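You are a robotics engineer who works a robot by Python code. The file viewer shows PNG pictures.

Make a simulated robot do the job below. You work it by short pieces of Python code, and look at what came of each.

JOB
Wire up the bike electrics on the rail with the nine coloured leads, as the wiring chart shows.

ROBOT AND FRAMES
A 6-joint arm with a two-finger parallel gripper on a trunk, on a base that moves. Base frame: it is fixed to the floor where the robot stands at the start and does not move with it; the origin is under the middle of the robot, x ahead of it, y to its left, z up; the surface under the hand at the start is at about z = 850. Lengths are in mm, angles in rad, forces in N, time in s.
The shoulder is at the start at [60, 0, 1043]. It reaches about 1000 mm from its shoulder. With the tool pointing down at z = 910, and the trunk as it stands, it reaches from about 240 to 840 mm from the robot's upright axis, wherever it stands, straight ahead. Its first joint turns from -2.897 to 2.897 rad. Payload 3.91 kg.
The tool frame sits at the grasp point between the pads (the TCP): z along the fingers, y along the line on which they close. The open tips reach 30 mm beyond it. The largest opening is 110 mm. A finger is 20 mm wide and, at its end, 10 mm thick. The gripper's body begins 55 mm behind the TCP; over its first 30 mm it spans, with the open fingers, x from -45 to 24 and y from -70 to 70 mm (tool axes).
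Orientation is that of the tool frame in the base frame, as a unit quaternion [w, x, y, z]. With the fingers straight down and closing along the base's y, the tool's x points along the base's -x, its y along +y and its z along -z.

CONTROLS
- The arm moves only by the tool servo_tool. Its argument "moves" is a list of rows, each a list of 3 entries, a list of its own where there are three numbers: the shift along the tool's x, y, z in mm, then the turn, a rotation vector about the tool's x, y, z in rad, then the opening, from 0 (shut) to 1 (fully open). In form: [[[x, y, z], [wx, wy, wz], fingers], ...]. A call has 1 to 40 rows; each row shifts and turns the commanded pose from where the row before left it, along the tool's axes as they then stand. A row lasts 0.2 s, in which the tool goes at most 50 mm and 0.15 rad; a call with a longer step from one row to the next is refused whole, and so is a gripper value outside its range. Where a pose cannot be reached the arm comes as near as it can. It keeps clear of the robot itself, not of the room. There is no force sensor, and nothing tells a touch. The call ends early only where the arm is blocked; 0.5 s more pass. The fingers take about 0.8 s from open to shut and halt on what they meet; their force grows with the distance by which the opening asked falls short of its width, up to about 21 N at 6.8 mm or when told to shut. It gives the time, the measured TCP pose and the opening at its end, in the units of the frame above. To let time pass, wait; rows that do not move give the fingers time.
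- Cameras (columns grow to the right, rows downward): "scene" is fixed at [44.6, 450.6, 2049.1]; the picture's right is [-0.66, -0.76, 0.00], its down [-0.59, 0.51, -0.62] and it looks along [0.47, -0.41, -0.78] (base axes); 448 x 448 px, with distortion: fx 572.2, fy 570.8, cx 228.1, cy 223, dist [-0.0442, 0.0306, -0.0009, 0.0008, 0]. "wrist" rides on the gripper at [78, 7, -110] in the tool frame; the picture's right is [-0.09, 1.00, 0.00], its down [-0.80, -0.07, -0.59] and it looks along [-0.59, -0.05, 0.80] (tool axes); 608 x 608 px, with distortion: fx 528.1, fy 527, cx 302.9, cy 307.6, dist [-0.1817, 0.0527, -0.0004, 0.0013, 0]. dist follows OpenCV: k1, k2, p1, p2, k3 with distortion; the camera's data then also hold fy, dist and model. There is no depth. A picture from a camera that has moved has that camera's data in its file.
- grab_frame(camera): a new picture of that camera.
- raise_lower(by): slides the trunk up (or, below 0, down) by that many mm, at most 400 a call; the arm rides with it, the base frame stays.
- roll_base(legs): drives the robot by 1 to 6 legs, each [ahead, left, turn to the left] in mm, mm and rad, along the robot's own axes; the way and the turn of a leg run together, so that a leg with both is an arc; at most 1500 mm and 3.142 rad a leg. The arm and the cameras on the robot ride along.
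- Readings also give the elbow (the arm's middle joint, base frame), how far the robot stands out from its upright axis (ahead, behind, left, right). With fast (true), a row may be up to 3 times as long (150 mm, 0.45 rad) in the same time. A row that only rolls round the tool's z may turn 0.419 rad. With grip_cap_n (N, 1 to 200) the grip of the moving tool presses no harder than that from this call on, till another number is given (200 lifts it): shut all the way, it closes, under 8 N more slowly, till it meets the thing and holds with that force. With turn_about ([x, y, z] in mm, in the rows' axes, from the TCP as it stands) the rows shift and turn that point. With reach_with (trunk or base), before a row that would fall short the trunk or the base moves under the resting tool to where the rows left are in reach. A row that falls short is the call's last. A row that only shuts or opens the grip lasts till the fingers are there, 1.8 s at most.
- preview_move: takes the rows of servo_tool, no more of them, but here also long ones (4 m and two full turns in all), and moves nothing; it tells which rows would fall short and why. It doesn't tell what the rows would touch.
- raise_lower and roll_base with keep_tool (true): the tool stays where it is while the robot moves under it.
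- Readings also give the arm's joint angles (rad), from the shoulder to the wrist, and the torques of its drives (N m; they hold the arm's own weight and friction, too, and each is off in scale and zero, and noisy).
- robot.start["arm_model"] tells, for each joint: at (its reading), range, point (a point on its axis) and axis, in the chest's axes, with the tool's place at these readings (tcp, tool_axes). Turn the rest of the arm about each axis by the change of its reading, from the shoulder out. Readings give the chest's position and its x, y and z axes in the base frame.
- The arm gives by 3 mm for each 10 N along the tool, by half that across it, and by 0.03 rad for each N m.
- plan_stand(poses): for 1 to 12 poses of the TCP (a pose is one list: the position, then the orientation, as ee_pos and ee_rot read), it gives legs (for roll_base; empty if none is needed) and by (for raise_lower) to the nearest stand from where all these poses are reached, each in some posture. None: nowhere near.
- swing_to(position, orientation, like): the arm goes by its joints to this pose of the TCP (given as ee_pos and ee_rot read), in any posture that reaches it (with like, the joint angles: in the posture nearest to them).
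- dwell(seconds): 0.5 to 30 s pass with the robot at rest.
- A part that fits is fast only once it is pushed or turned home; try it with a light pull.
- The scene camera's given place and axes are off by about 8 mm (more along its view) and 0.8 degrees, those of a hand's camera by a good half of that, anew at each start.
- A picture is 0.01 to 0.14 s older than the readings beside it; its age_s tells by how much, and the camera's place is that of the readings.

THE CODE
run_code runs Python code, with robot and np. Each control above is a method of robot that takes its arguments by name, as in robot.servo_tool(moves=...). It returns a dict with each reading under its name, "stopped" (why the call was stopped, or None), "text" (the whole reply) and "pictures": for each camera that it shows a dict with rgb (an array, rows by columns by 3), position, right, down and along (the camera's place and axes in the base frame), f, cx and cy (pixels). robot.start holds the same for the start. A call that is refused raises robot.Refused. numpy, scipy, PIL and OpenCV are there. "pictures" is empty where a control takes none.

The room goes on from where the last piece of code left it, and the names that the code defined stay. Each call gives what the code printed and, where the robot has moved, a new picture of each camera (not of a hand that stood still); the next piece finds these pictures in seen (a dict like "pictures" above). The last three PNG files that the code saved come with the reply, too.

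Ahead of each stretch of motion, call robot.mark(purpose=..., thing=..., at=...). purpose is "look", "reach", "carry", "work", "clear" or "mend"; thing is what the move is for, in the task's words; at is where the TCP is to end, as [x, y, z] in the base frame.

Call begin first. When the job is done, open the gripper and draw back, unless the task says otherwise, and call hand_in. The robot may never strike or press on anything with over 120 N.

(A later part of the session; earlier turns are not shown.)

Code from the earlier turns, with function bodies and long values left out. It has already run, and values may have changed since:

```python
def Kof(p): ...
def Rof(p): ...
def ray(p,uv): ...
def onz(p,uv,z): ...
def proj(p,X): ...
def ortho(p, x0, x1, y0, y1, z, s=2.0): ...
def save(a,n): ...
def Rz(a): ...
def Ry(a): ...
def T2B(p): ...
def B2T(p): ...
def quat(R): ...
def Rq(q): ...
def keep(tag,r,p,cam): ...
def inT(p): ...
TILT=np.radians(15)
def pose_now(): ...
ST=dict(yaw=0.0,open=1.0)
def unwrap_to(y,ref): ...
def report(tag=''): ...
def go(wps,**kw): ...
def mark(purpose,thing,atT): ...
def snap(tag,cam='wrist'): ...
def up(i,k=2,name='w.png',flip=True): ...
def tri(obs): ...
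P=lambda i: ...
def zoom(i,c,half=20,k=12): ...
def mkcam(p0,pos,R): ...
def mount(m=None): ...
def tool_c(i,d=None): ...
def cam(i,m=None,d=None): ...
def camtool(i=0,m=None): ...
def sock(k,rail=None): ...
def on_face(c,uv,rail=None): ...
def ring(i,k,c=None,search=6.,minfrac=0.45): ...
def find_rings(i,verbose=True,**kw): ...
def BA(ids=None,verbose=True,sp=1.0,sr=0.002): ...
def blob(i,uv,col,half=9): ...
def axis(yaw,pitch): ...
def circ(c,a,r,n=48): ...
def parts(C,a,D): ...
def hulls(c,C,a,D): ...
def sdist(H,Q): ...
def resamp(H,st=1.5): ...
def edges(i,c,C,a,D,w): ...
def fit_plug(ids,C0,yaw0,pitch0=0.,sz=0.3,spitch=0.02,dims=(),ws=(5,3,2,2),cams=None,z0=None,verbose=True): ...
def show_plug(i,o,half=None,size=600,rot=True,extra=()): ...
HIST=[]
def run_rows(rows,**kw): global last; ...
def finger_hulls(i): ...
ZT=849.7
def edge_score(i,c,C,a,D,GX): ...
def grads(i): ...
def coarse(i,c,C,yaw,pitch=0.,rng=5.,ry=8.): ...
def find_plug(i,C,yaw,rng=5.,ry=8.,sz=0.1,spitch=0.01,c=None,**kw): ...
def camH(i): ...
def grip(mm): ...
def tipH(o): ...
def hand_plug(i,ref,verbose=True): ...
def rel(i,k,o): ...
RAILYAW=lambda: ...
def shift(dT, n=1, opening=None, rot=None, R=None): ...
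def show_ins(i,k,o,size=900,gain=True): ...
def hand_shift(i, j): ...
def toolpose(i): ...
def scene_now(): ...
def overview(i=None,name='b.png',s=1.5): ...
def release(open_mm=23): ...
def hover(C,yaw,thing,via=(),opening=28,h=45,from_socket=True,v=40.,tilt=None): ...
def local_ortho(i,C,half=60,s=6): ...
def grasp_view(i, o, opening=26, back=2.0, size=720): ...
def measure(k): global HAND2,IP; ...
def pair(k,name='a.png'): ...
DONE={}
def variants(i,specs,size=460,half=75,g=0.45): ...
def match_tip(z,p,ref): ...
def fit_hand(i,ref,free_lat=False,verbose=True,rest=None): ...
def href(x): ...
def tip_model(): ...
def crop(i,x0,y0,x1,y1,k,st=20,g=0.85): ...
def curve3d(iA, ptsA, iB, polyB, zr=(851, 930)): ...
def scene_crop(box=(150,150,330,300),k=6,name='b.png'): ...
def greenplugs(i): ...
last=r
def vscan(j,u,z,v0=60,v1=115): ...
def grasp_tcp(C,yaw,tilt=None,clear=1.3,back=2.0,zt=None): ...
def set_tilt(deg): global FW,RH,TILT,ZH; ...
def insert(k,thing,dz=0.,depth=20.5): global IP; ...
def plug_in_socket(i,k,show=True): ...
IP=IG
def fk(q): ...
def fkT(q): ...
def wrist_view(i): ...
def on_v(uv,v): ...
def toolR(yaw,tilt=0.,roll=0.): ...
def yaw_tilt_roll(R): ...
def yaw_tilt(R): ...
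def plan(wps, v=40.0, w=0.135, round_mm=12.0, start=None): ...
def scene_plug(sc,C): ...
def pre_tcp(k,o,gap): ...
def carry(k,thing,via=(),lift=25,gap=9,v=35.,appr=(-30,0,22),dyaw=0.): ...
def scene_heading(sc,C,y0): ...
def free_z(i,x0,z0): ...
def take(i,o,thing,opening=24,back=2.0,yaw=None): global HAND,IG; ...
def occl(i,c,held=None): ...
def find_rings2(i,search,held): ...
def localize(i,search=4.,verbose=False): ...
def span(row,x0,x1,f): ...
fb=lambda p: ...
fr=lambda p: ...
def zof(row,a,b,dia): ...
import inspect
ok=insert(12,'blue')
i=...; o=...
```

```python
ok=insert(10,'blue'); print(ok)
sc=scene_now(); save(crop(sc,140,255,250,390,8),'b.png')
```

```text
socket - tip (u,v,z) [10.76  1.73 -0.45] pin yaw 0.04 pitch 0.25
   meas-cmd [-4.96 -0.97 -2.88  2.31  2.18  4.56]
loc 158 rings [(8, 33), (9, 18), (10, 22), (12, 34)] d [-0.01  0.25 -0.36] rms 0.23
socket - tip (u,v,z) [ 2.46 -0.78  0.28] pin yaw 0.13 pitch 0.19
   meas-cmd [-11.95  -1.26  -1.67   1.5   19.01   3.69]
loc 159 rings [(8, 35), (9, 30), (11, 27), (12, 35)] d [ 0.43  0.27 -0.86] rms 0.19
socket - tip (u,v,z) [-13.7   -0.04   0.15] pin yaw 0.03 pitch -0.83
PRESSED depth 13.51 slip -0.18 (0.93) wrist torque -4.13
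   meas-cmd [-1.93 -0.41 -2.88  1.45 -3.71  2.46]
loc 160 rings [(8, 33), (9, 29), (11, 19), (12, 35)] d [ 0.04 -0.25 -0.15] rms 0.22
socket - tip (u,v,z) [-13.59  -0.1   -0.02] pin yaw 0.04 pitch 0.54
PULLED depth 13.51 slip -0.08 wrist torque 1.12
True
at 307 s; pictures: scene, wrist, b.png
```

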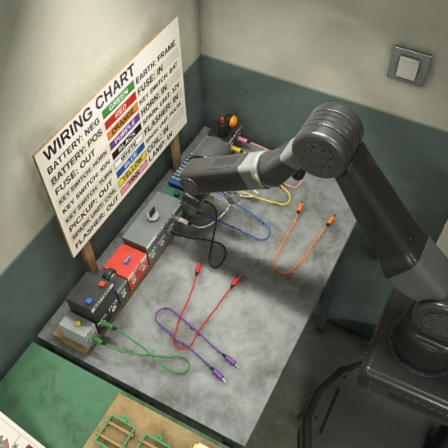

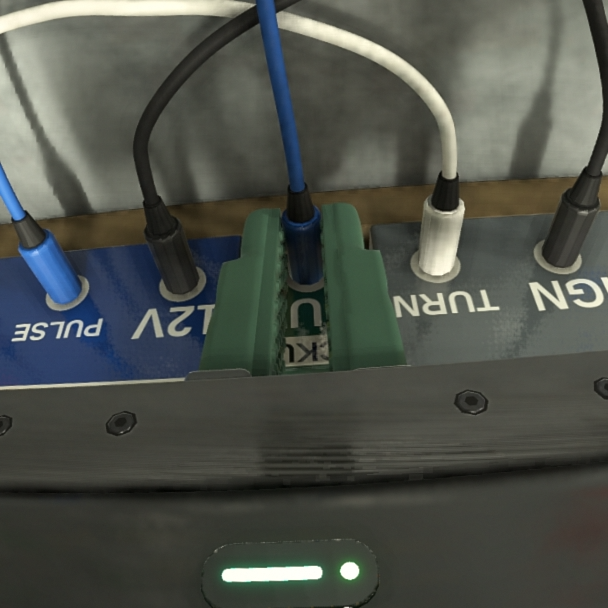

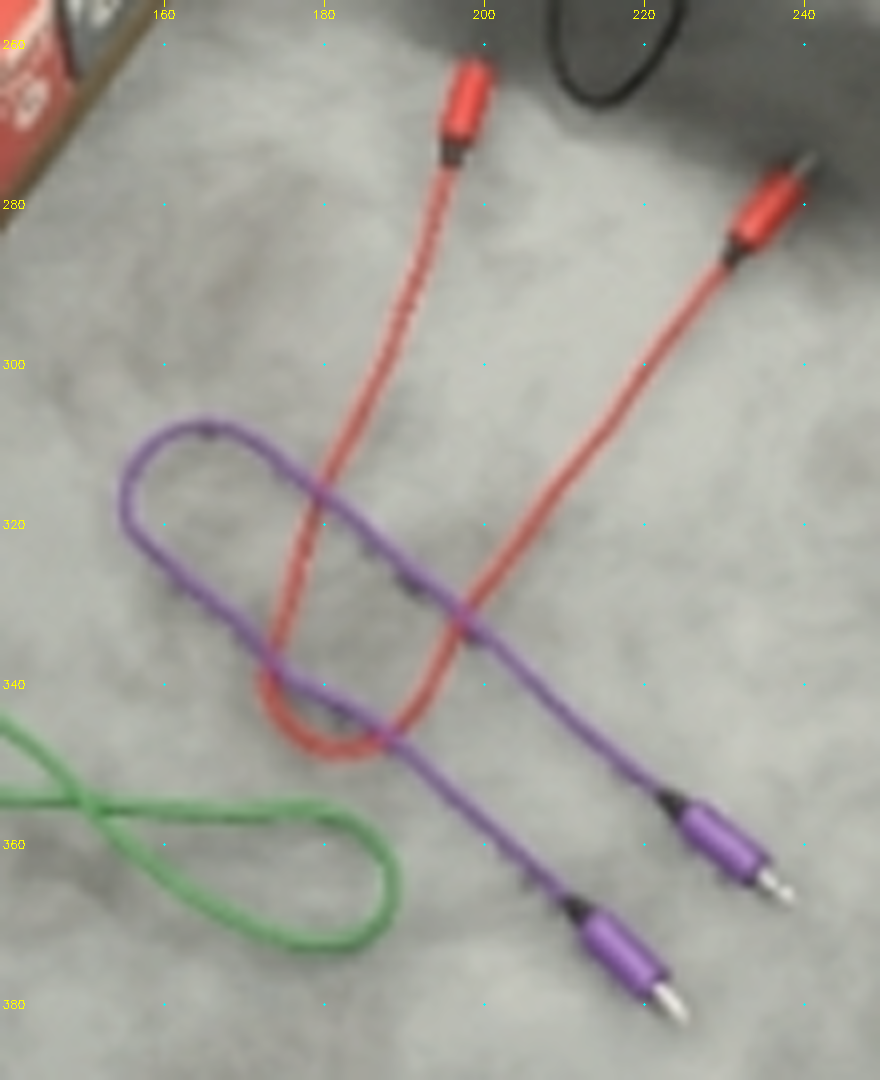

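```python
C=scene_plug(sc,[646,-253]); yaw=scene_heading(sc,C,np.radians(-77)); print(C,np.degrees(yaw))
yaw=np.radians(-77)
release(); p,_=pose_now(); y0=ST['yaw']; t15=TILT; set_tilt(23)
i=hover(C,yaw,'red plug',via=[(p+[-3,0,20],y0,t15,23),(p+[-24,0,40],y0-.06,t15,23),(np.array([655,-300,968.]),np.radians(-45),np.radians(20),26)],opening=26,from_socket=False,h=55)
o=find_plug(i,C,yaw,rng=8,ry=12); save(grasp_view(i,o,22,back=2,size=600),'a.png'); sc=overview()
```

```text
[ 646.52 -254.28  855.7 ] -65.0
   meas-cmd [-4.78 -1.12 -3.58 -1.59  2.93  4.03]
opening 22.6
   meas-cmd [-5.98 -0.3  -0.69 -5.32  1.83  3.27]
go(12) t 311.0 pos [ 642.85 -240.23  940.1 ] yaw -77.04 tilt 23.22 roll 0.01 open 25.9 q [-0.358, 0.838, 0.0, 1.407, -0.478, 1.009, 1.986]
   err [-0.67  1.1   2.89]
plug [ 644.08 -254.84  855.7 ] yaw -74.0 pitch 0.4 {} n 159 rms 0.36
at 311 s; pictures: scene, wrist, a.png, b.png
```

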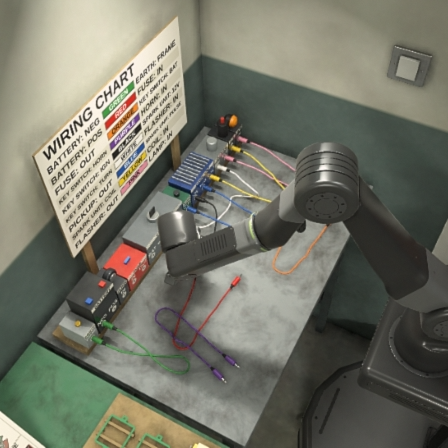

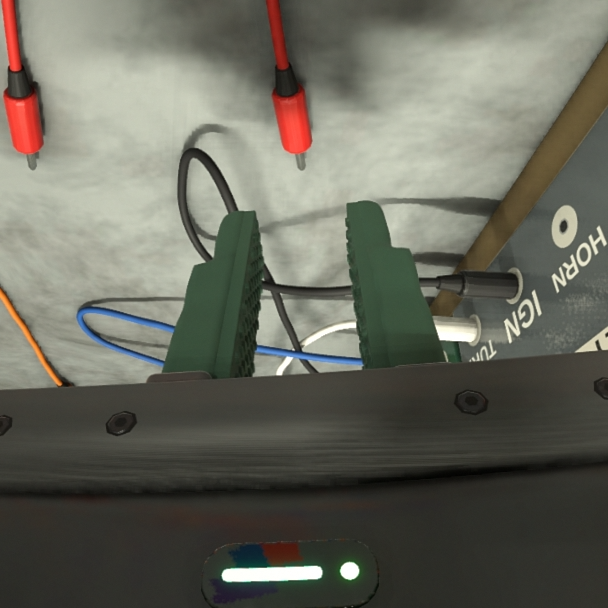

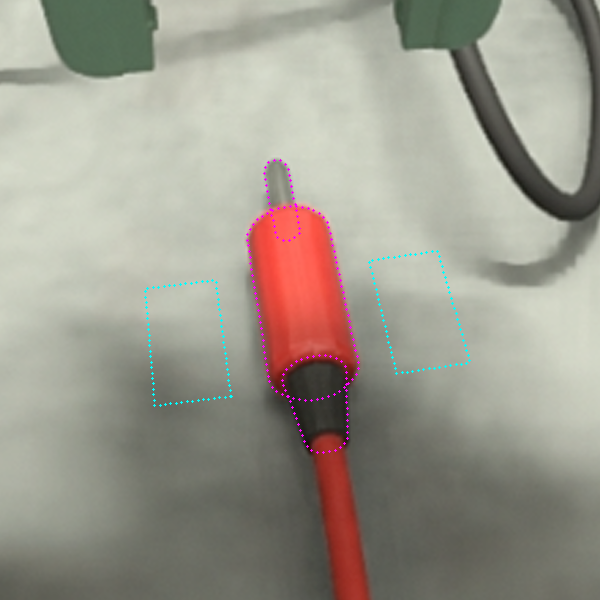

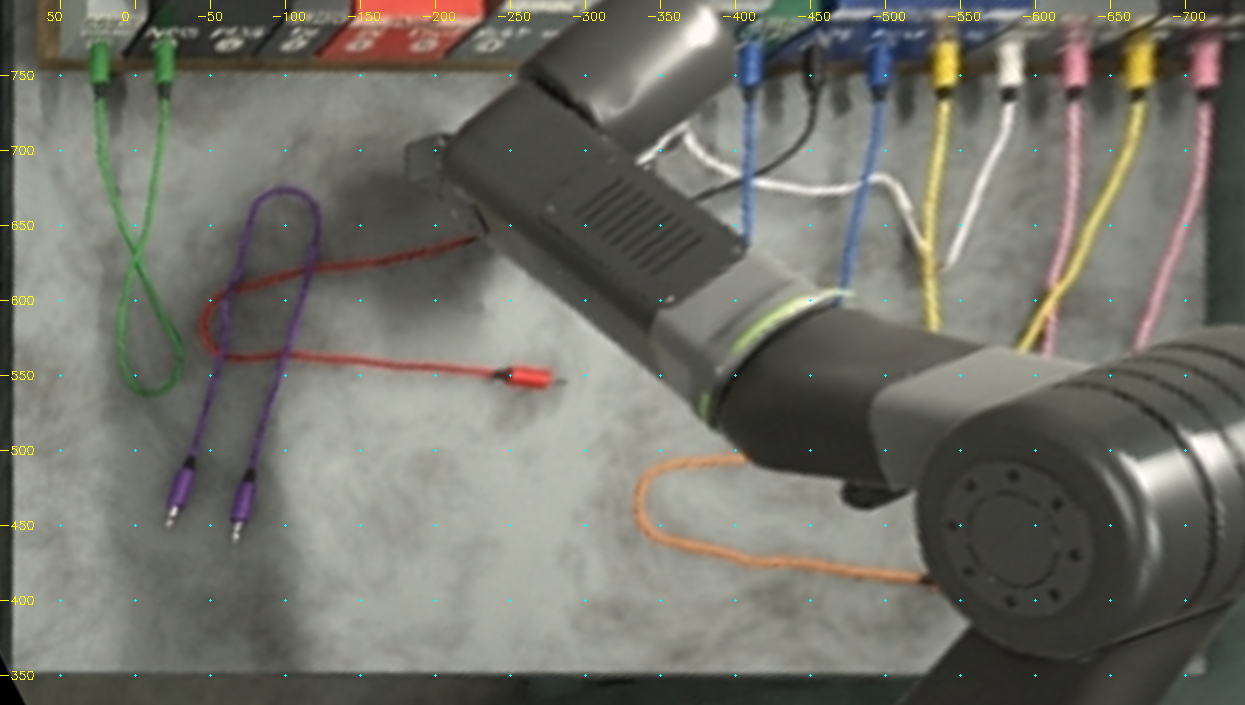

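```python
if take(i,o,'red plug',22,back=2.0):
    e,aT=carry(2,'red plug',via=[([660,-218,932],-65),([686,-155,950],-42),([691,-88,950],-18)],appr=(-7,-5,20),dyaw=-3,v=30); pair(2)
sc=overview()
```

```text
meas-cmd [-4.21 -1.44 -1.49 -7.92  2.27 -1.28]
go(4) t 312.3 pos [ 642.16 -242.53  882.1 ] yaw -74.28 tilt 23.21 roll -0.03 open 22.8 q [-0.354, 0.923, 0.0, 1.454, -0.536, 0.874, 2.026]
   err [ 1.74 -0.48 -0.6 ]
   meas-cmd [-4.27 -1.31 -1.49 -7.92  2.27 -1.28]
opening 10.4
in hand [ 12.94  -0.21 -26.87] yaw 0.1 pitch -0.3 tip [ 39.39  -0.17 -27.  ] n 70 rms 0.40
dz -0.10987198567443102
   meas-cmd [-5.05 -1.55 -4.71  0.48  0.51  2.44]
go(12) t 315.9 pos [699.2  -48.07 918.2 ] yaw -0.03 tilt 23.10 roll 0.48 open 10.4 q [-0.545, 0.923, 0.0, 1.276, -0.349, 0.616, 0.803]
   err [-1.12 -0.47 -1.55]
loc 165 rings [(0, 27), (1, 18), (2, 26), (3, 26), (4, 72), (5, 31)] d [-0.39 -0.6  -0.09] rms 0.20
boot shift [-0.5   0.    0.53]
in hand [ 12.49  -0.25 -26.86] yaw 0.0 pitch 0.5 tip [ 38.94  -0.24 -26.64] n 75 rms 0.32
socket - tip (u,v,z) [10.74  1.01  0.99] pin yaw 0.01 pitch 0.52
at 316 s; pictures: scene, wrist, a.png, b.png
```

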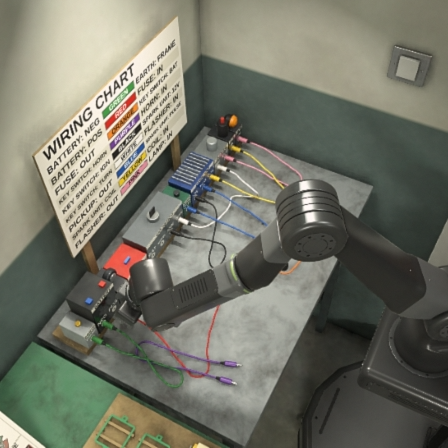

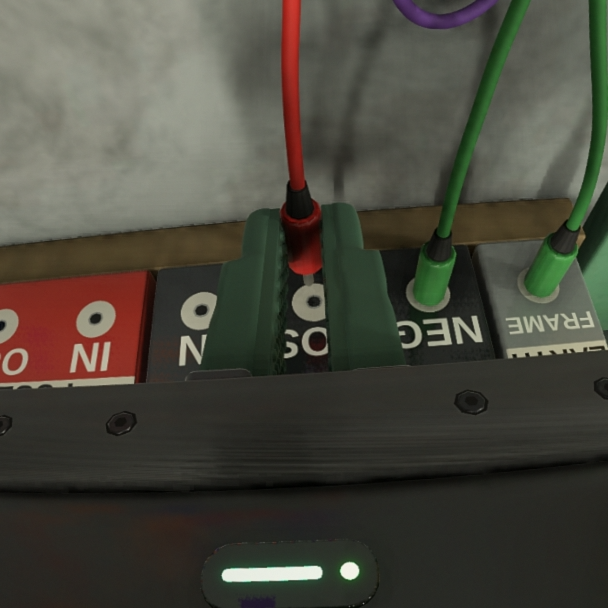

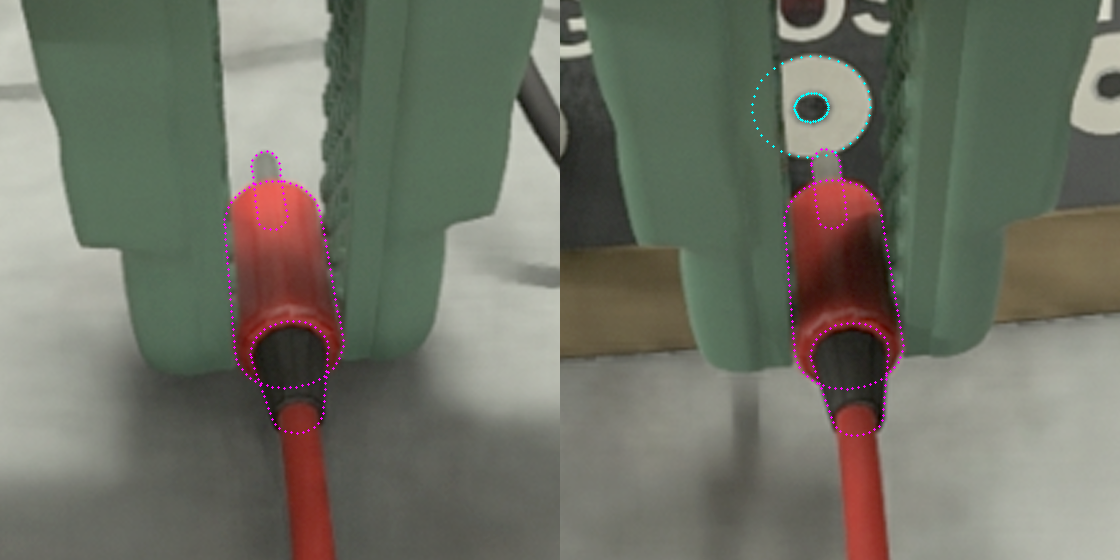

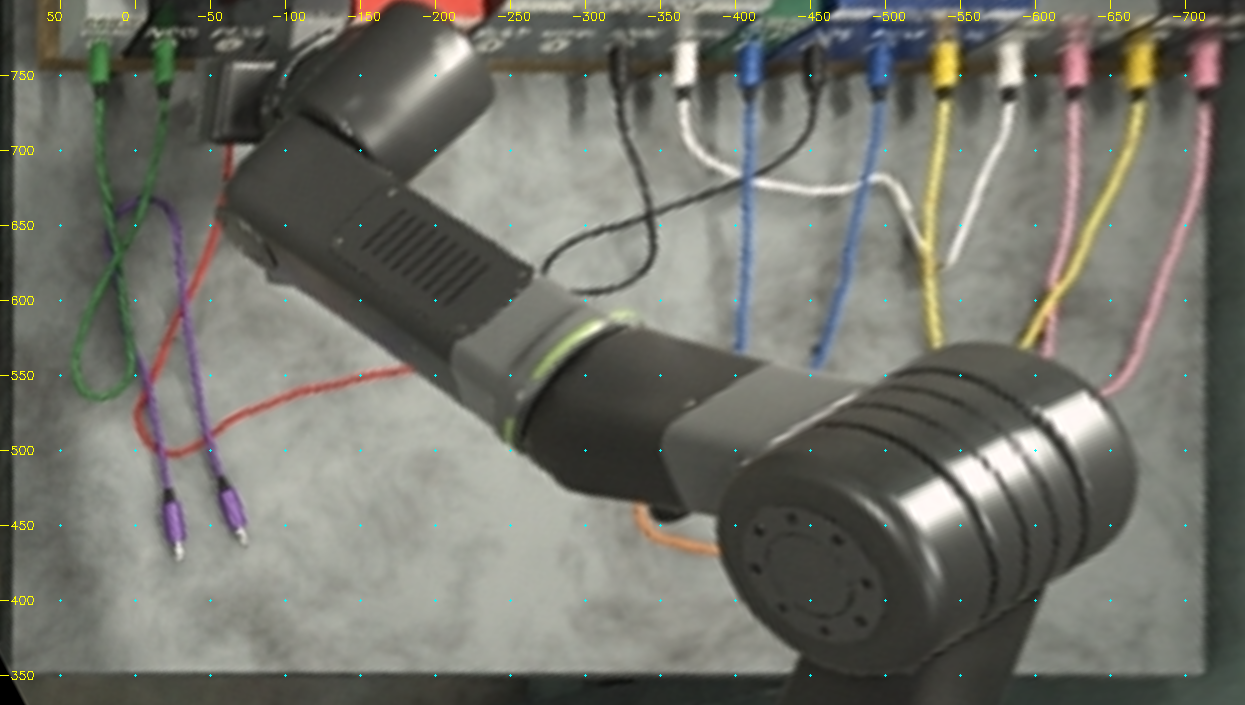

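```python
ok=insert(2,'red'); print(ok)
sc=overview(); save(crop(sc,100,255,260,400,6),'a.png')
```

```text
socket - tip (u,v,z) [10.74  1.01  0.99] pin yaw 0.01 pitch 0.52
   meas-cmd [-5.71  0.6  -4.21 -0.68  2.74  0.2 ]
loc 167 rings [(0, 23), (1, 26), (2, 15), (3, 40), (4, 72)] d [-0.59 -1.6  -0.41] rms 0.24
socket - tip (u,v,z) [ 3.73 -0.58  0.37] pin yaw -0.03 pitch 0.38
   meas-cmd [-11.72  -0.24  -4.49  -4.12  16.17  -1.21]
loc 168 rings [(0, 23), (1, 36), (3, 72), (4, 72)] d [-0.32 -1.06  0.17] rms 0.26
socket - tip (u,v,z) [-14.21  -0.01   0.4 ] pin yaw -0.18 pitch -0.29
PRESSED depth 14.19 slip -0.02 (0.86) wrist torque -2.57
   meas-cmd [-3.6  -0.4  -4.75 -1.05  0.81  0.12]
loc 169 rings [(0, 24), (1, 37), (3, 72), (4, 72)] d [-0.61 -0.74 -0.56] rms 0.27
socket - tip (u,v,z) [-14.2   -0.01   0.29] pin yaw -0.11 pitch 0.54
PULLED depth 14.15 slip -0.05 wrist torque 0.30
True
at 319 s; pictures: scene, wrist, b.png, a.png
```

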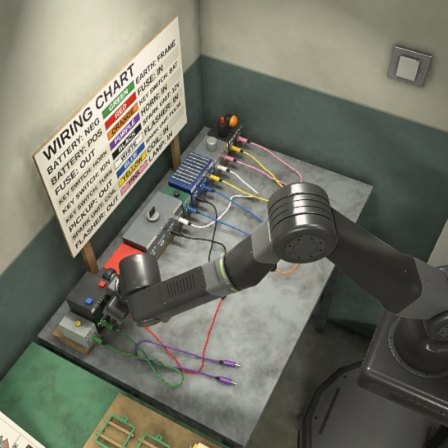

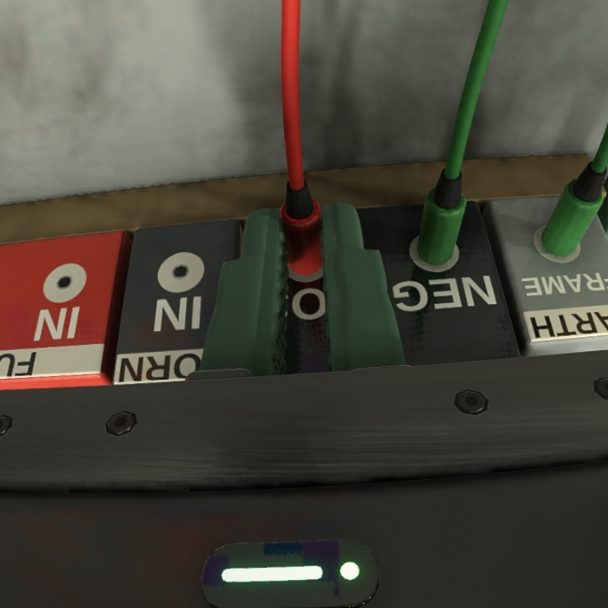

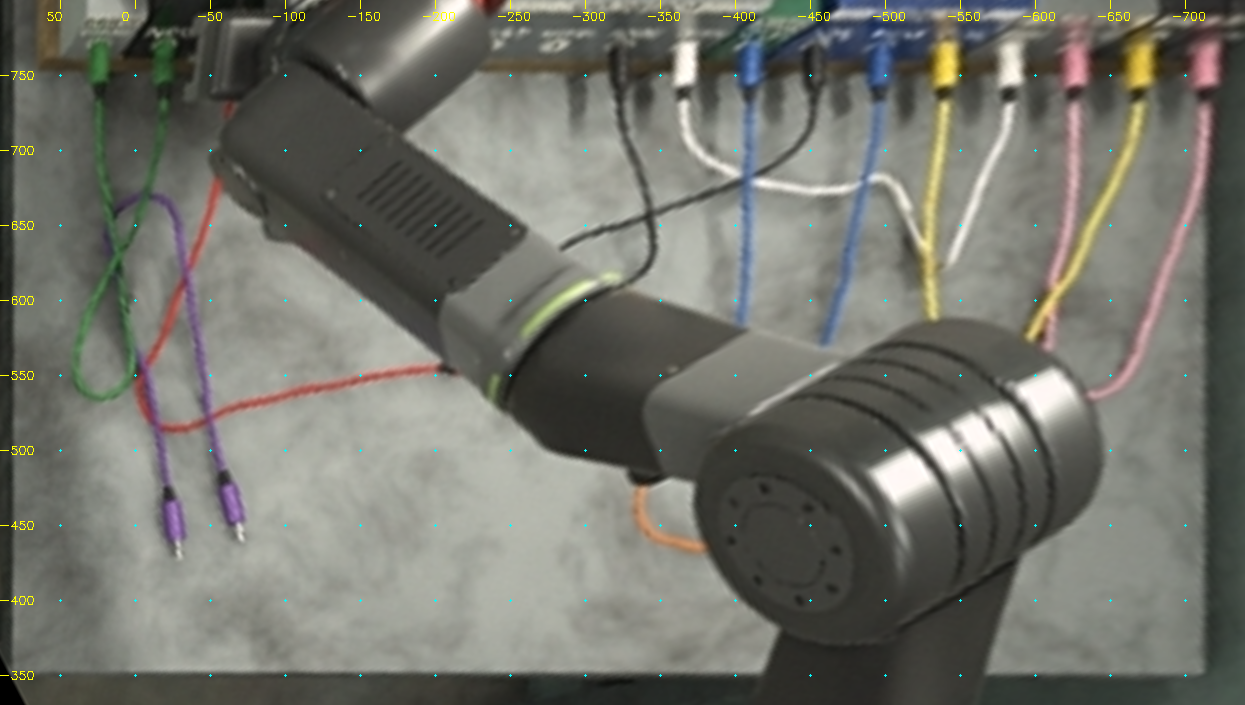

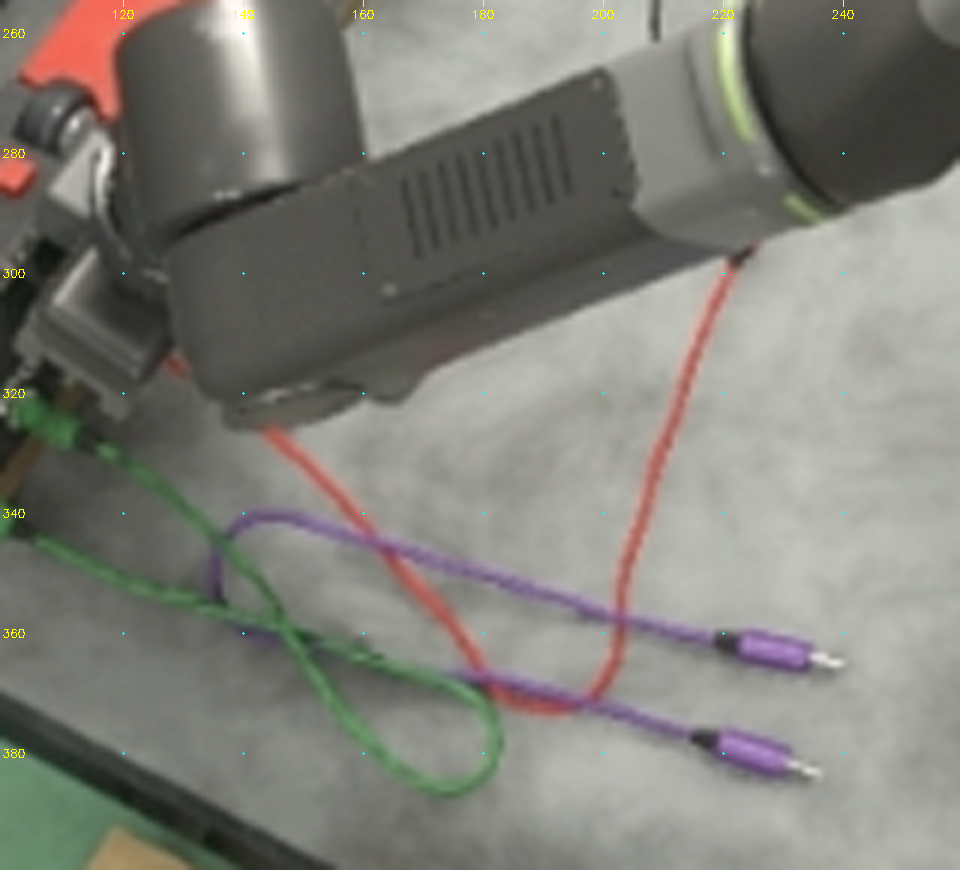

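```python
C=np.array([555,-226,ZT+6]); yaw=np.radians(-86)
release()
i=hover(C,yaw,'second red plug',via=[(np.array([625,-130,966.]),np.radians(-38),TILT,26)],opening=27,h=50)
sc=overview(); C=onz(cam(i),blob(i,proj(cam(i),C),None,30),ZT+6); print(C)
o=find_plug(i,C,yaw,rng=6,ry=12); save(grasp_view(i,o,24,back=2,size=480),'a.png')
```

```text
meas-cmd [-5.97 -0.12 -4.05 -1.05  0.81  0.12]
opening 22.4
   meas-cmd [-4.18  0.52 -3.45 -0.78  1.96  0.67]
go(13) t 323.4 pos [ 555.83 -212.09  932.5 ] yaw -85.97 tilt 22.98 roll -0.06 open 26.4 q [-0.464, 0.744, 0.0, 1.618, -0.443, 0.991, 2.253]
   err [1.75 0.65 0.29]
[ 551.06 -225.39  855.7 ]
plug [ 550.98 -222.84  855.68] yaw -86.3 pitch -0.1 {} n 166 rms 0.33
at 323 s; pictures: scene, wrist, b.png, a.png
```

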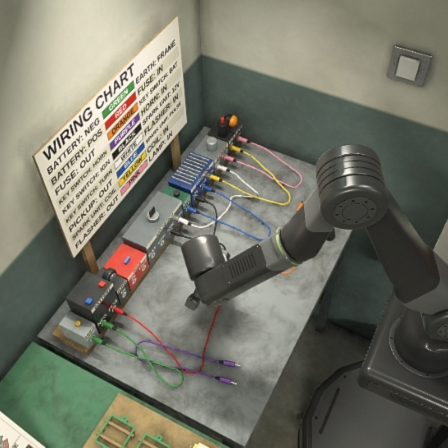

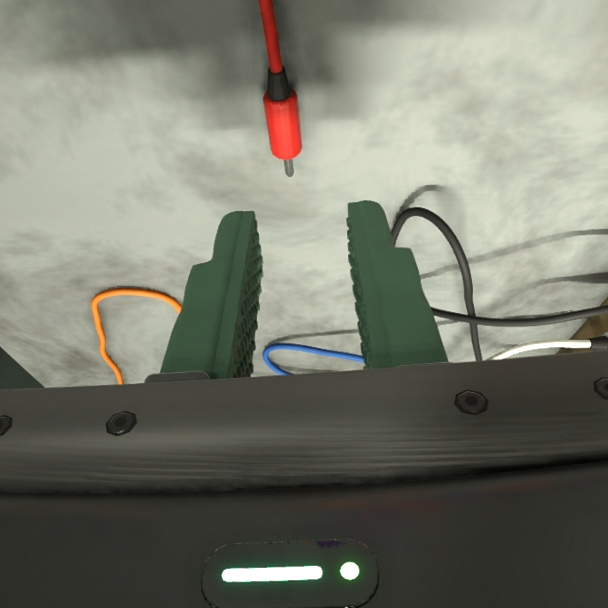

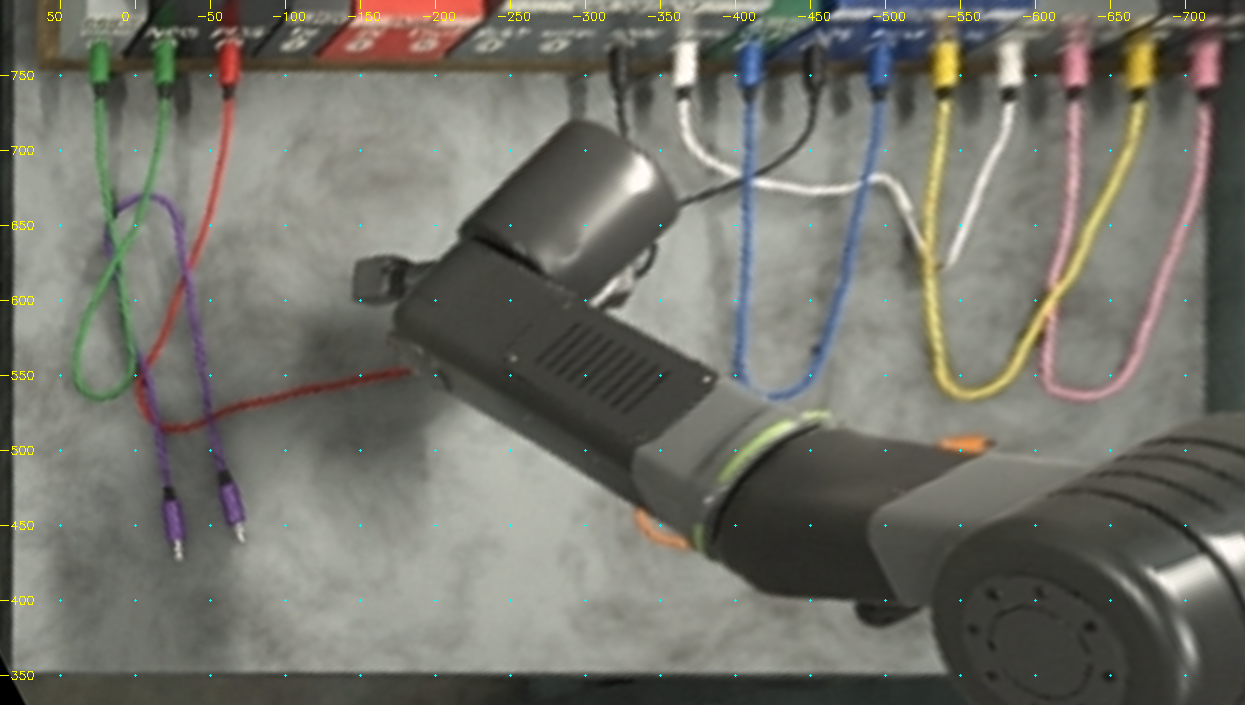

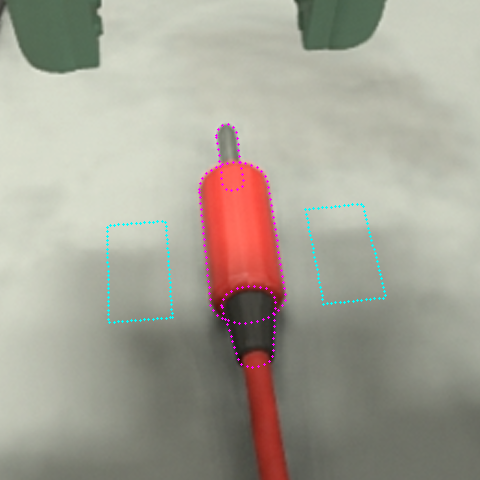

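```python
if take(i,o,'second red plug',24,back=2.0):
    e,aT=carry(4,'red plug',via=[([598,-215,926],-65),([658,-180,936],-32)],appr=(-13,-7,12),dyaw=-5,v=33); pair(4)
sc=overview()
```

```text
meas-cmd [-4.51 -0.4  -3.61 -0.2   0.2   6.37]
go(4) t 324.7 pos [ 549.99 -209.71  880.7 ] yaw -85.94 tilt 23.01 roll 0.09 open 23.1 q [-0.476, 0.834, 0.0, 1.655, -0.485, 0.878, 2.335]
   err [-0.13 -0.14 -0.32]
   meas-cmd [-4.55  0.05 -3.61 -1.35  1.78  6.03]
opening 10.2
in hand [ 14.44  -0.22 -25.88] yaw 0.2 pitch -0.4 tip [ 40.89  -0.14 -26.05] n 64 rms 0.32
dz -1.5098719856744083
   meas-cmd [-4.68  0.65 -3.99 -4.07 -1.83  1.46]
go(13) t 328.8 pos [ 698.74 -131.82  918.8 ] yaw -0.50 tilt 23.21 roll -0.15 open 10.3 q [-0.421, 0.869, 0.0, 1.391, -0.339, 0.534, 0.698]
   err [ 0.28 -0.35 -0.  ]
loc 174 rings [(2, 27), (3, 59), (4, 32), (5, 21), (6, 72), (7, 39)] d [-0.79 -0.64 -0.19] rms 0.16
boot shift [0.06 0.   0.58]
in hand [ 14.18  -0.23 -25.88] yaw 0.0 pitch -0.2 tip [ 40.63  -0.21 -25.99] n 70 rms 0.32
socket - tip (u,v,z) [ 9.56  1.71 -0.08] pin yaw -0.52 pitch 0.04
at 329 s; pictures: scene, wrist, a.png, b.png
```

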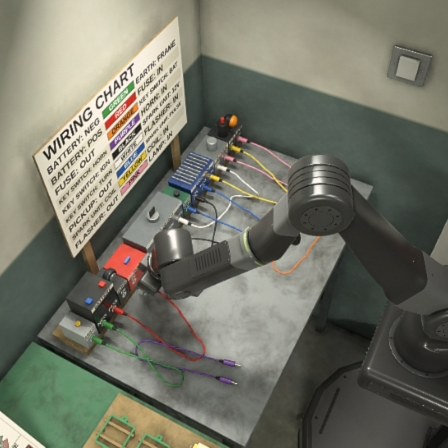

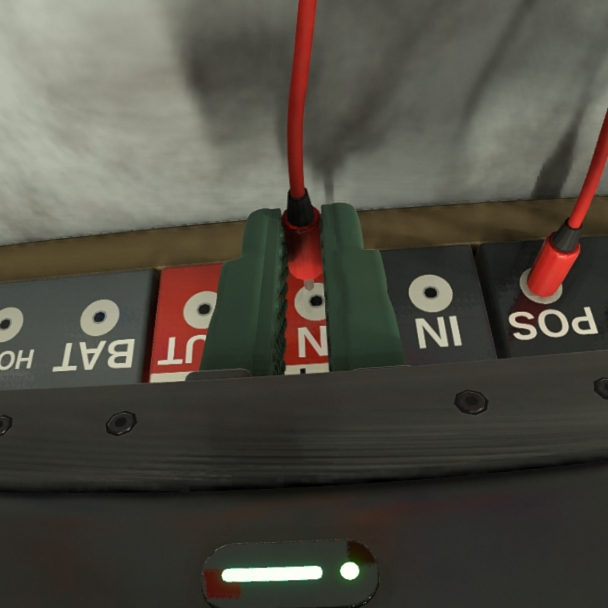

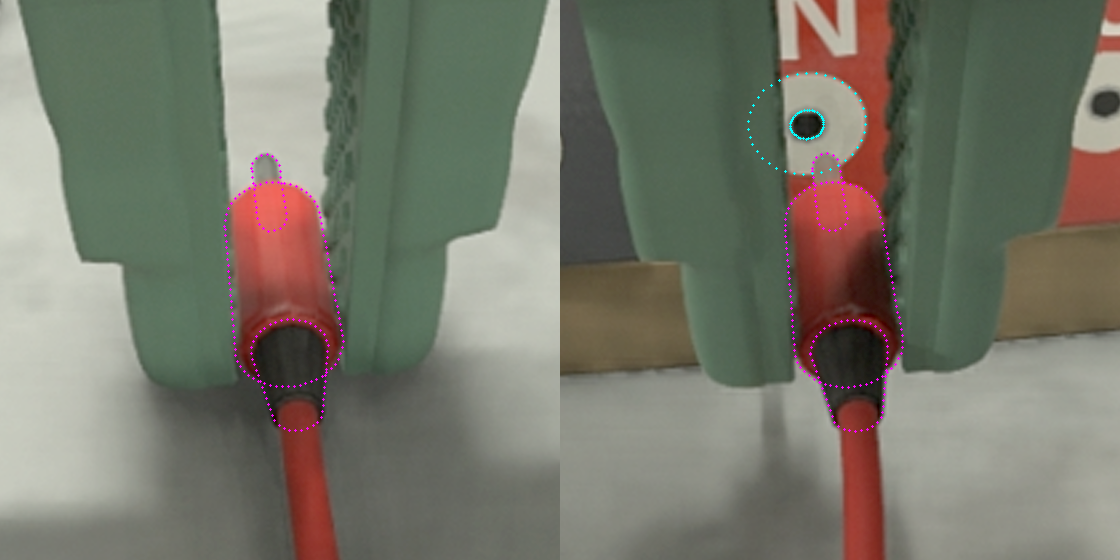

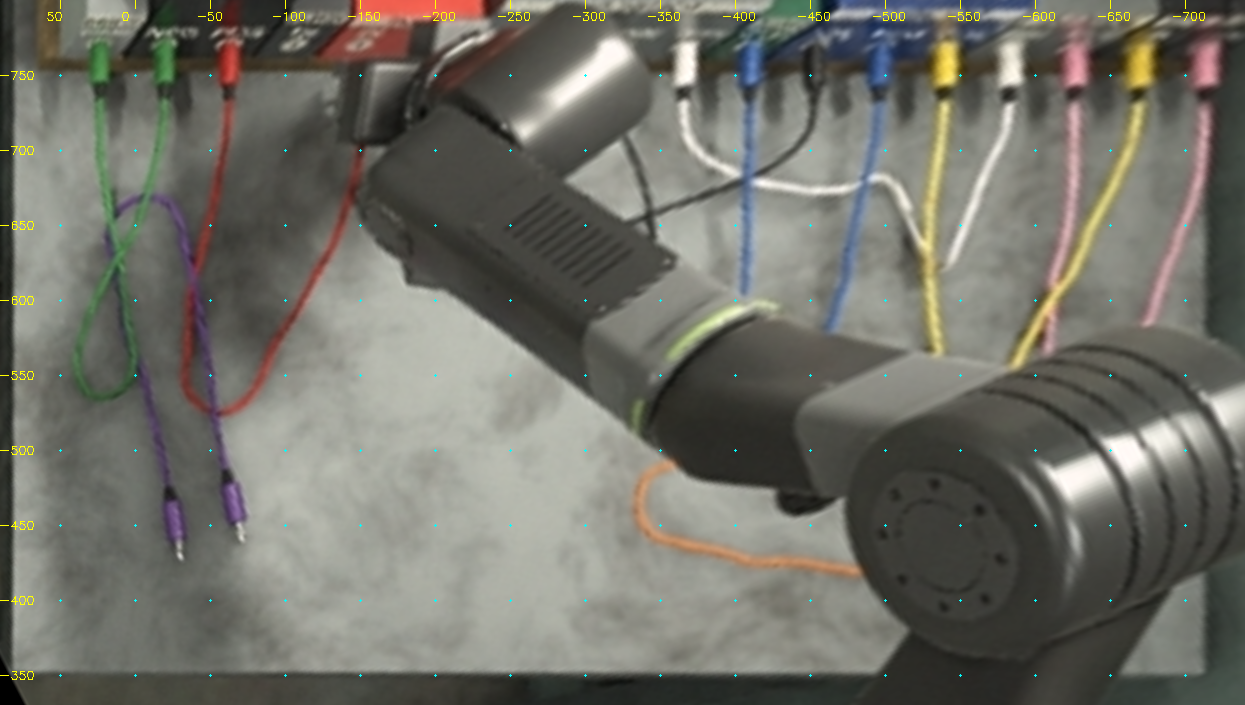

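```python
ok=insert(4,'red'); print(ok)
sc=overview(); save(crop(sc,110,300,250,400,8),'a.png')
```

```text
socket - tip (u,v,z) [ 9.56  1.71 -0.08] pin yaw -0.52 pitch 0.04
   meas-cmd [-5.45  0.19 -3.51 -3.58 -3.51 -2.82]
loc 176 rings [(2, 29), (3, 67), (4, 19), (5, 33), (6, 72), (7, 27)] d [-0.66 -0.87 -0.66] rms 0.18
socket - tip (u,v,z) [3.89 1.24 0.17] pin yaw -0.60 pitch 0.00
   meas-cmd [-5.94 -1.3  -3.75 -3.58 -3.51 -2.82]
loc 177 rings [(2, 31), (3, 64), (4, 17), (5, 37), (6, 72), (7, 21)] d [-0.   -0.23 -0.99] rms 0.19
socket - tip (u,v,z) [2.66 0.32 0.14] pin yaw -0.61 pitch 0.08
   meas-cmd [-12.56  -2.23  -1.79  -5.57  15.24   4.41]
loc 178 rings [(2, 34), (3, 72), (5, 71), (6, 72)] d [-1.03 -0.   -1.44] rms 0.25
socket - tip (u,v,z) [-13.    -0.08  -0.15] pin yaw -0.32 pitch -1.05
PRESSED depth 13.14 slip 0.14 (0.90) wrist torque -3.01
   meas-cmd [-4.32 -2.38 -2.06 -3.27  4.41  3.25]
loc 179 rings [(2, 35), (3, 72), (5, 70), (6, 72)] d [-0.6  -0.05 -1.25] rms 0.23
socket - tip (u,v,z) [-12.99  -0.07  -0.25] pin yaw -0.29 pitch -0.35
PULLED depth 13.08 slip 0.09 wrist torque -0.65
True
at 333 s; pictures: scene, wrist, b.png, a.png
```

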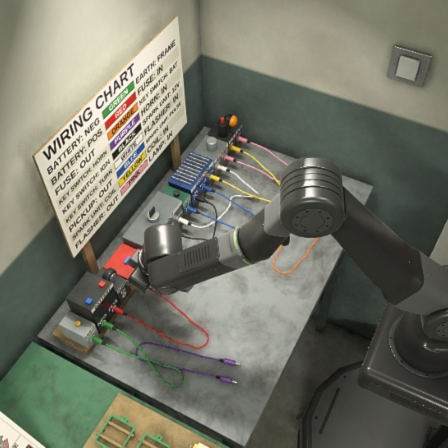

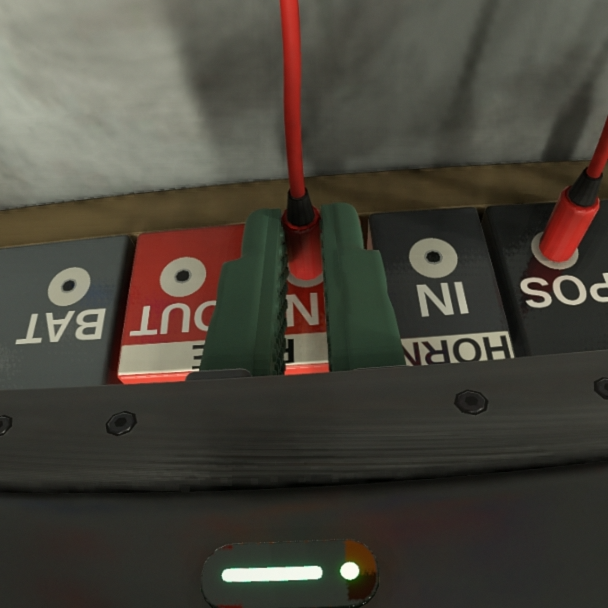

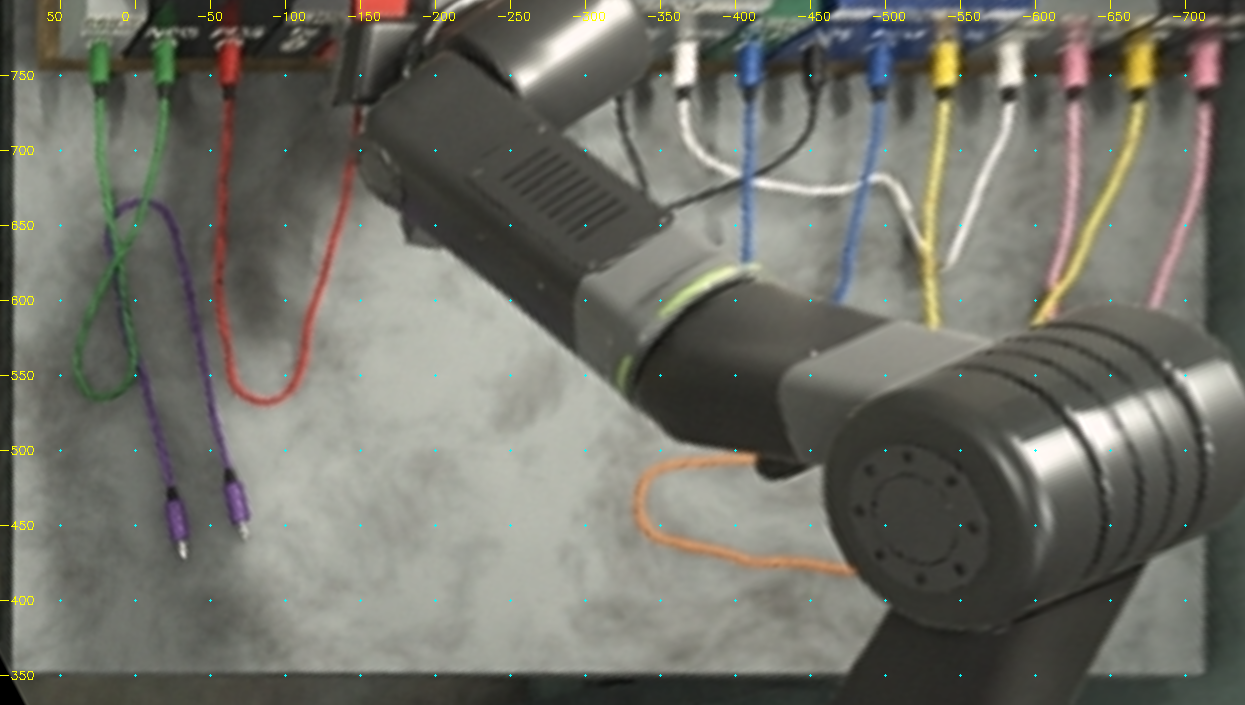

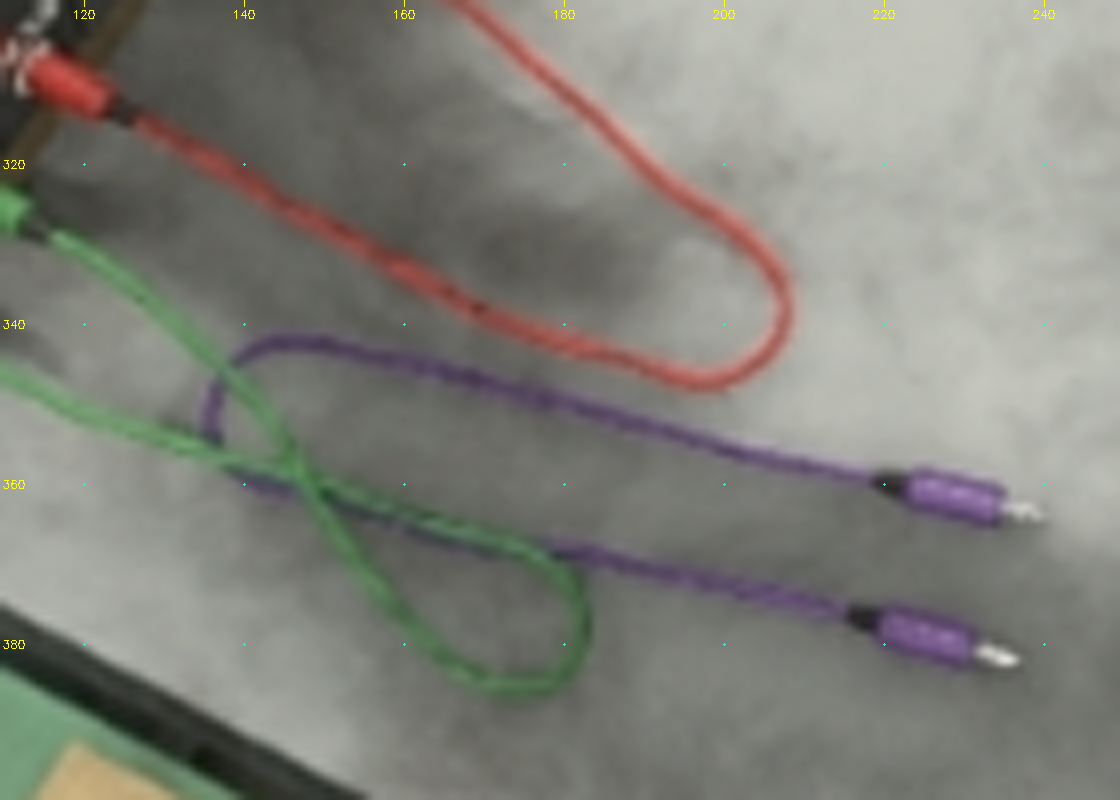

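```python
for h in HIST[-16:]: print(round(h[0],1),h[1],h[2][:3],np.round(h[2][4],1),np.round(h[4],2))
print({k:(round(v['d1'],1),round(v['d2'],1)) for k,v in DONE.items() if 'd1' in v})
```

```text
311.0 [ 642.85 -240.23  940.1 ] [-5.98 -0.3  -0.69] 1.8 [  0.83 -22.87  -0.5   -5.44  -0.95   0.05  -0.11]
312.3 [ 642.16 -242.53  882.1 ] [-4.21 -1.44 -1.49] 2.3 [  1.42 -22.34  -0.57  -4.19  -0.73   0.21  -0.09]
313.0 [ 642.11 -242.4   882.1 ] [-4.27 -1.31 -1.49] 2.3 [  0.52 -21.6   -0.6   -4.01  -0.64   0.    -0.06]
315.9 [699.2  -48.07 918.2 ] [-5.05 -1.55 -4.71] 0.5 [ -0.2  -24.94  -0.46  -6.49  -0.85  -0.38  -0.07]
316.8 [706.29 -45.04 919.5 ] [-5.71  0.6  -4.21] 2.7 [  0.48 -25.43  -0.61  -5.73  -1.08  -0.46  -0.02]
318.6 [724.52 -46.45 919.6 ] [-11.72  -0.24  -4.49] 16.2 [  3.78 -26.57  -0.6  -11.26  -2.35  -2.57  -0.08]
319.4 [724.13 -46.63 919.2 ] [-3.6  -0.4  -4.75] 0.8 [ -1.09 -25.77  -0.45  -4.75  -0.39   0.3   -0.09]
320.3 [721.77 -46.35 919.9 ] [-5.97 -0.12 -4.05] 0.8 [  0.83 -25.35  -0.7   -6.28  -0.88  -0.3   -0.08]
323.4 [ 555.83 -212.09  932.5 ] [-4.18  0.52 -3.45] 2.0 [  0.24 -19.32  -0.39  -4.39  -0.87   0.26   0.01]
324.7 [ 549.99 -209.71  880.7 ] [-4.51 -0.4  -3.61] 0.2 [  0.48 -19.98  -0.61  -2.95  -0.51   0.3   -0.07]
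325.7 [ 549.95 -209.26  880.7 ] [-4.55  0.05 -3.61] 1.8 [  0.48 -19.91  -0.57  -2.68  -0.59   0.11  -0.05]
328.8 [ 698.74 -131.82  918.8 ] [-4.68  0.65 -3.99] -1.8 [  0.83 -24.26  -0.79  -5.46  -0.98  -0.36   0.01]
329.5 [ 704.53 -130.75  919.2 ] [-5.45  0.19 -3.51] -3.5 [  0.7  -23.02  -0.68  -5.67  -0.99  -0.45  -0.05]
330.1 [ 704.92 -131.12  919.1 ] [-5.94 -1.3  -3.75] -3.5 [  0.08 -23.3   -0.63  -5.76  -0.91  -0.33  -0.03]
331.8 [ 721.45 -131.66  921.1 ] [-12.56  -2.23  -1.79] 15.2 [  3.83 -24.83  -0.61 -11.94  -2.37  -3.01  -0.08]
332.6 [ 721.2  -131.78  920.7 ] [-4.32 -2.38 -2.06] 4.4 [  1.2  -24.9   -0.62  -6.3   -1.19  -0.65   0.01]
{14: (np.float64(13.1), np.float64(12.9)), 11: (np.float64(13.3), np.float64(13.3)), 8: (np.float64(13.4), np.float64(13.4)), 1: (np.float64(13.9), np.float64(13.9)), 0: (np.float64(14.3), np.float64(14.3)), 17: (np.float64(13.8), np.float64(13.7)), 15: (np.float64(13.2), np.float64(13.1)), 13: (np.float64(13.6), np.float64(13.6)), 16: (np.float64(12.9), np.float64(13.0)), 12: (np.float64(13.3), np.float64(13.4)), 10: (np.float64(13.5), np.float64(13.5)), 2: (np.float64(14.2), np.float64(14.2)), 4: (np.float64(13.1), np.float64(13.1))}
at 333 s; pictures: none, as the robot has not moved
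```

```python
def more_pull(k,mm=4.):
    o=tip_model(); mark('work','light pull on the %s plug'%DONE[k]['thing'],pre_tcp(k,o,-12))
    run_rows(shift([-mm,0,0],2)); j=snap('pull %d'%k); localize(j); e2,_=rel(j,k,o); sh=hand_shift(j,IP); d2=-e2[0]+sh[0]
    print('PULLED depth %.2f slip %.2f wrist torque %.2f'%(d2,sh[0],last['joint torques'][5])); DONE[k]['d2']=d2
    return d2>DONE[k]['d1']-0.6
print(more_pull(4,4.))
src=inspect.getsource(insert).replace("-np.clip(2.05*(0.8-tq),8.5,12)","-np.clip(2.3*(0.8-tq)+1.0,9.5,12.5)")
exec(src)
```

```text
meas-cmd [-0.51 -0.39 -3.34 -3.67 -5.9   5.56]
loc 181 rings [(2, 36), (3, 72), (5, 67), (6, 72)] d [-0.97 -0.9  -0.68] rms 0.24
socket - tip (u,v,z) [-12.92  -0.07  -0.29] pin yaw -0.27 pitch 0.20
PULLED depth 13.00 slip 0.08 wrist torque 0.80
True
at 333 s; pictures: scene, wrist
```

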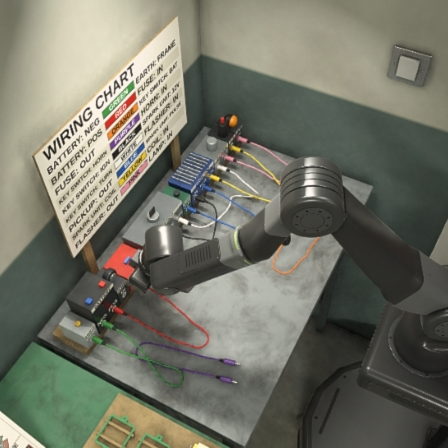

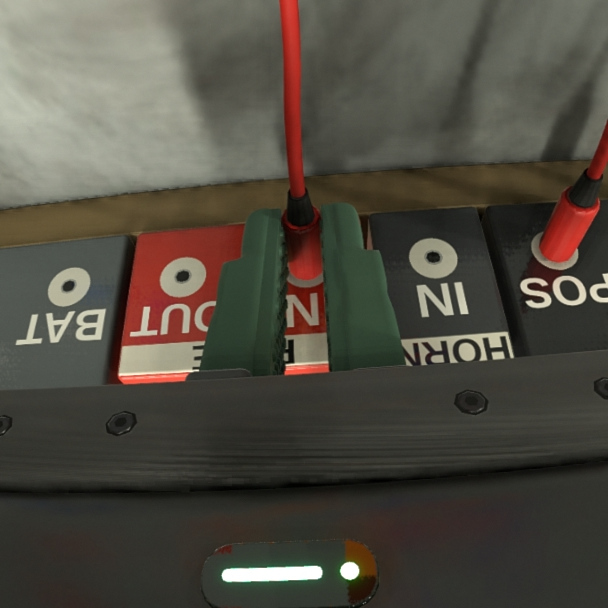

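```python
sc=scene_now(); C=scene_plug(sc,[454,-28]); yaw=scene_heading(sc,C,np.radians(190)); print(C,np.degrees(yaw))
yaw=np.radians(191)
release()
i=hover(C,yaw,'purple plug',via=[(np.array([610,-98,970.]),np.radians(65),TILT,26)],opening=27,h=45)
sc=overview()
o=find_plug(i,C,yaw,rng=8,ry=12); save(grasp_view(i,o,24,back=2,size=480),'a.png')
```

```text
[451.1  -26.93 855.7 ] 193.0
   meas-cmd [-4.51 -0.76 -3.64 -1.34  4.04  3.65]
opening 22.6
   meas-cmd [-4.03  0.5  -2.98 -3.5  -0.98  0.76]
go(27) t 340.3 pos [464.99 -22.23 927.  ] yaw -169.17 tilt 22.74 roll 0.18 open 26.4 q [-0.689, 0.819, 0.0, 1.356, 0.19, 1.323, -2.717]
   err [ 0.84  2.17 -0.21]
plug [447.7  -25.47 855.69] yaw 190.3 pitch 0.1 {} n 154 rms 0.30
at 340 s; pictures: scene, wrist, b.png, a.png
```

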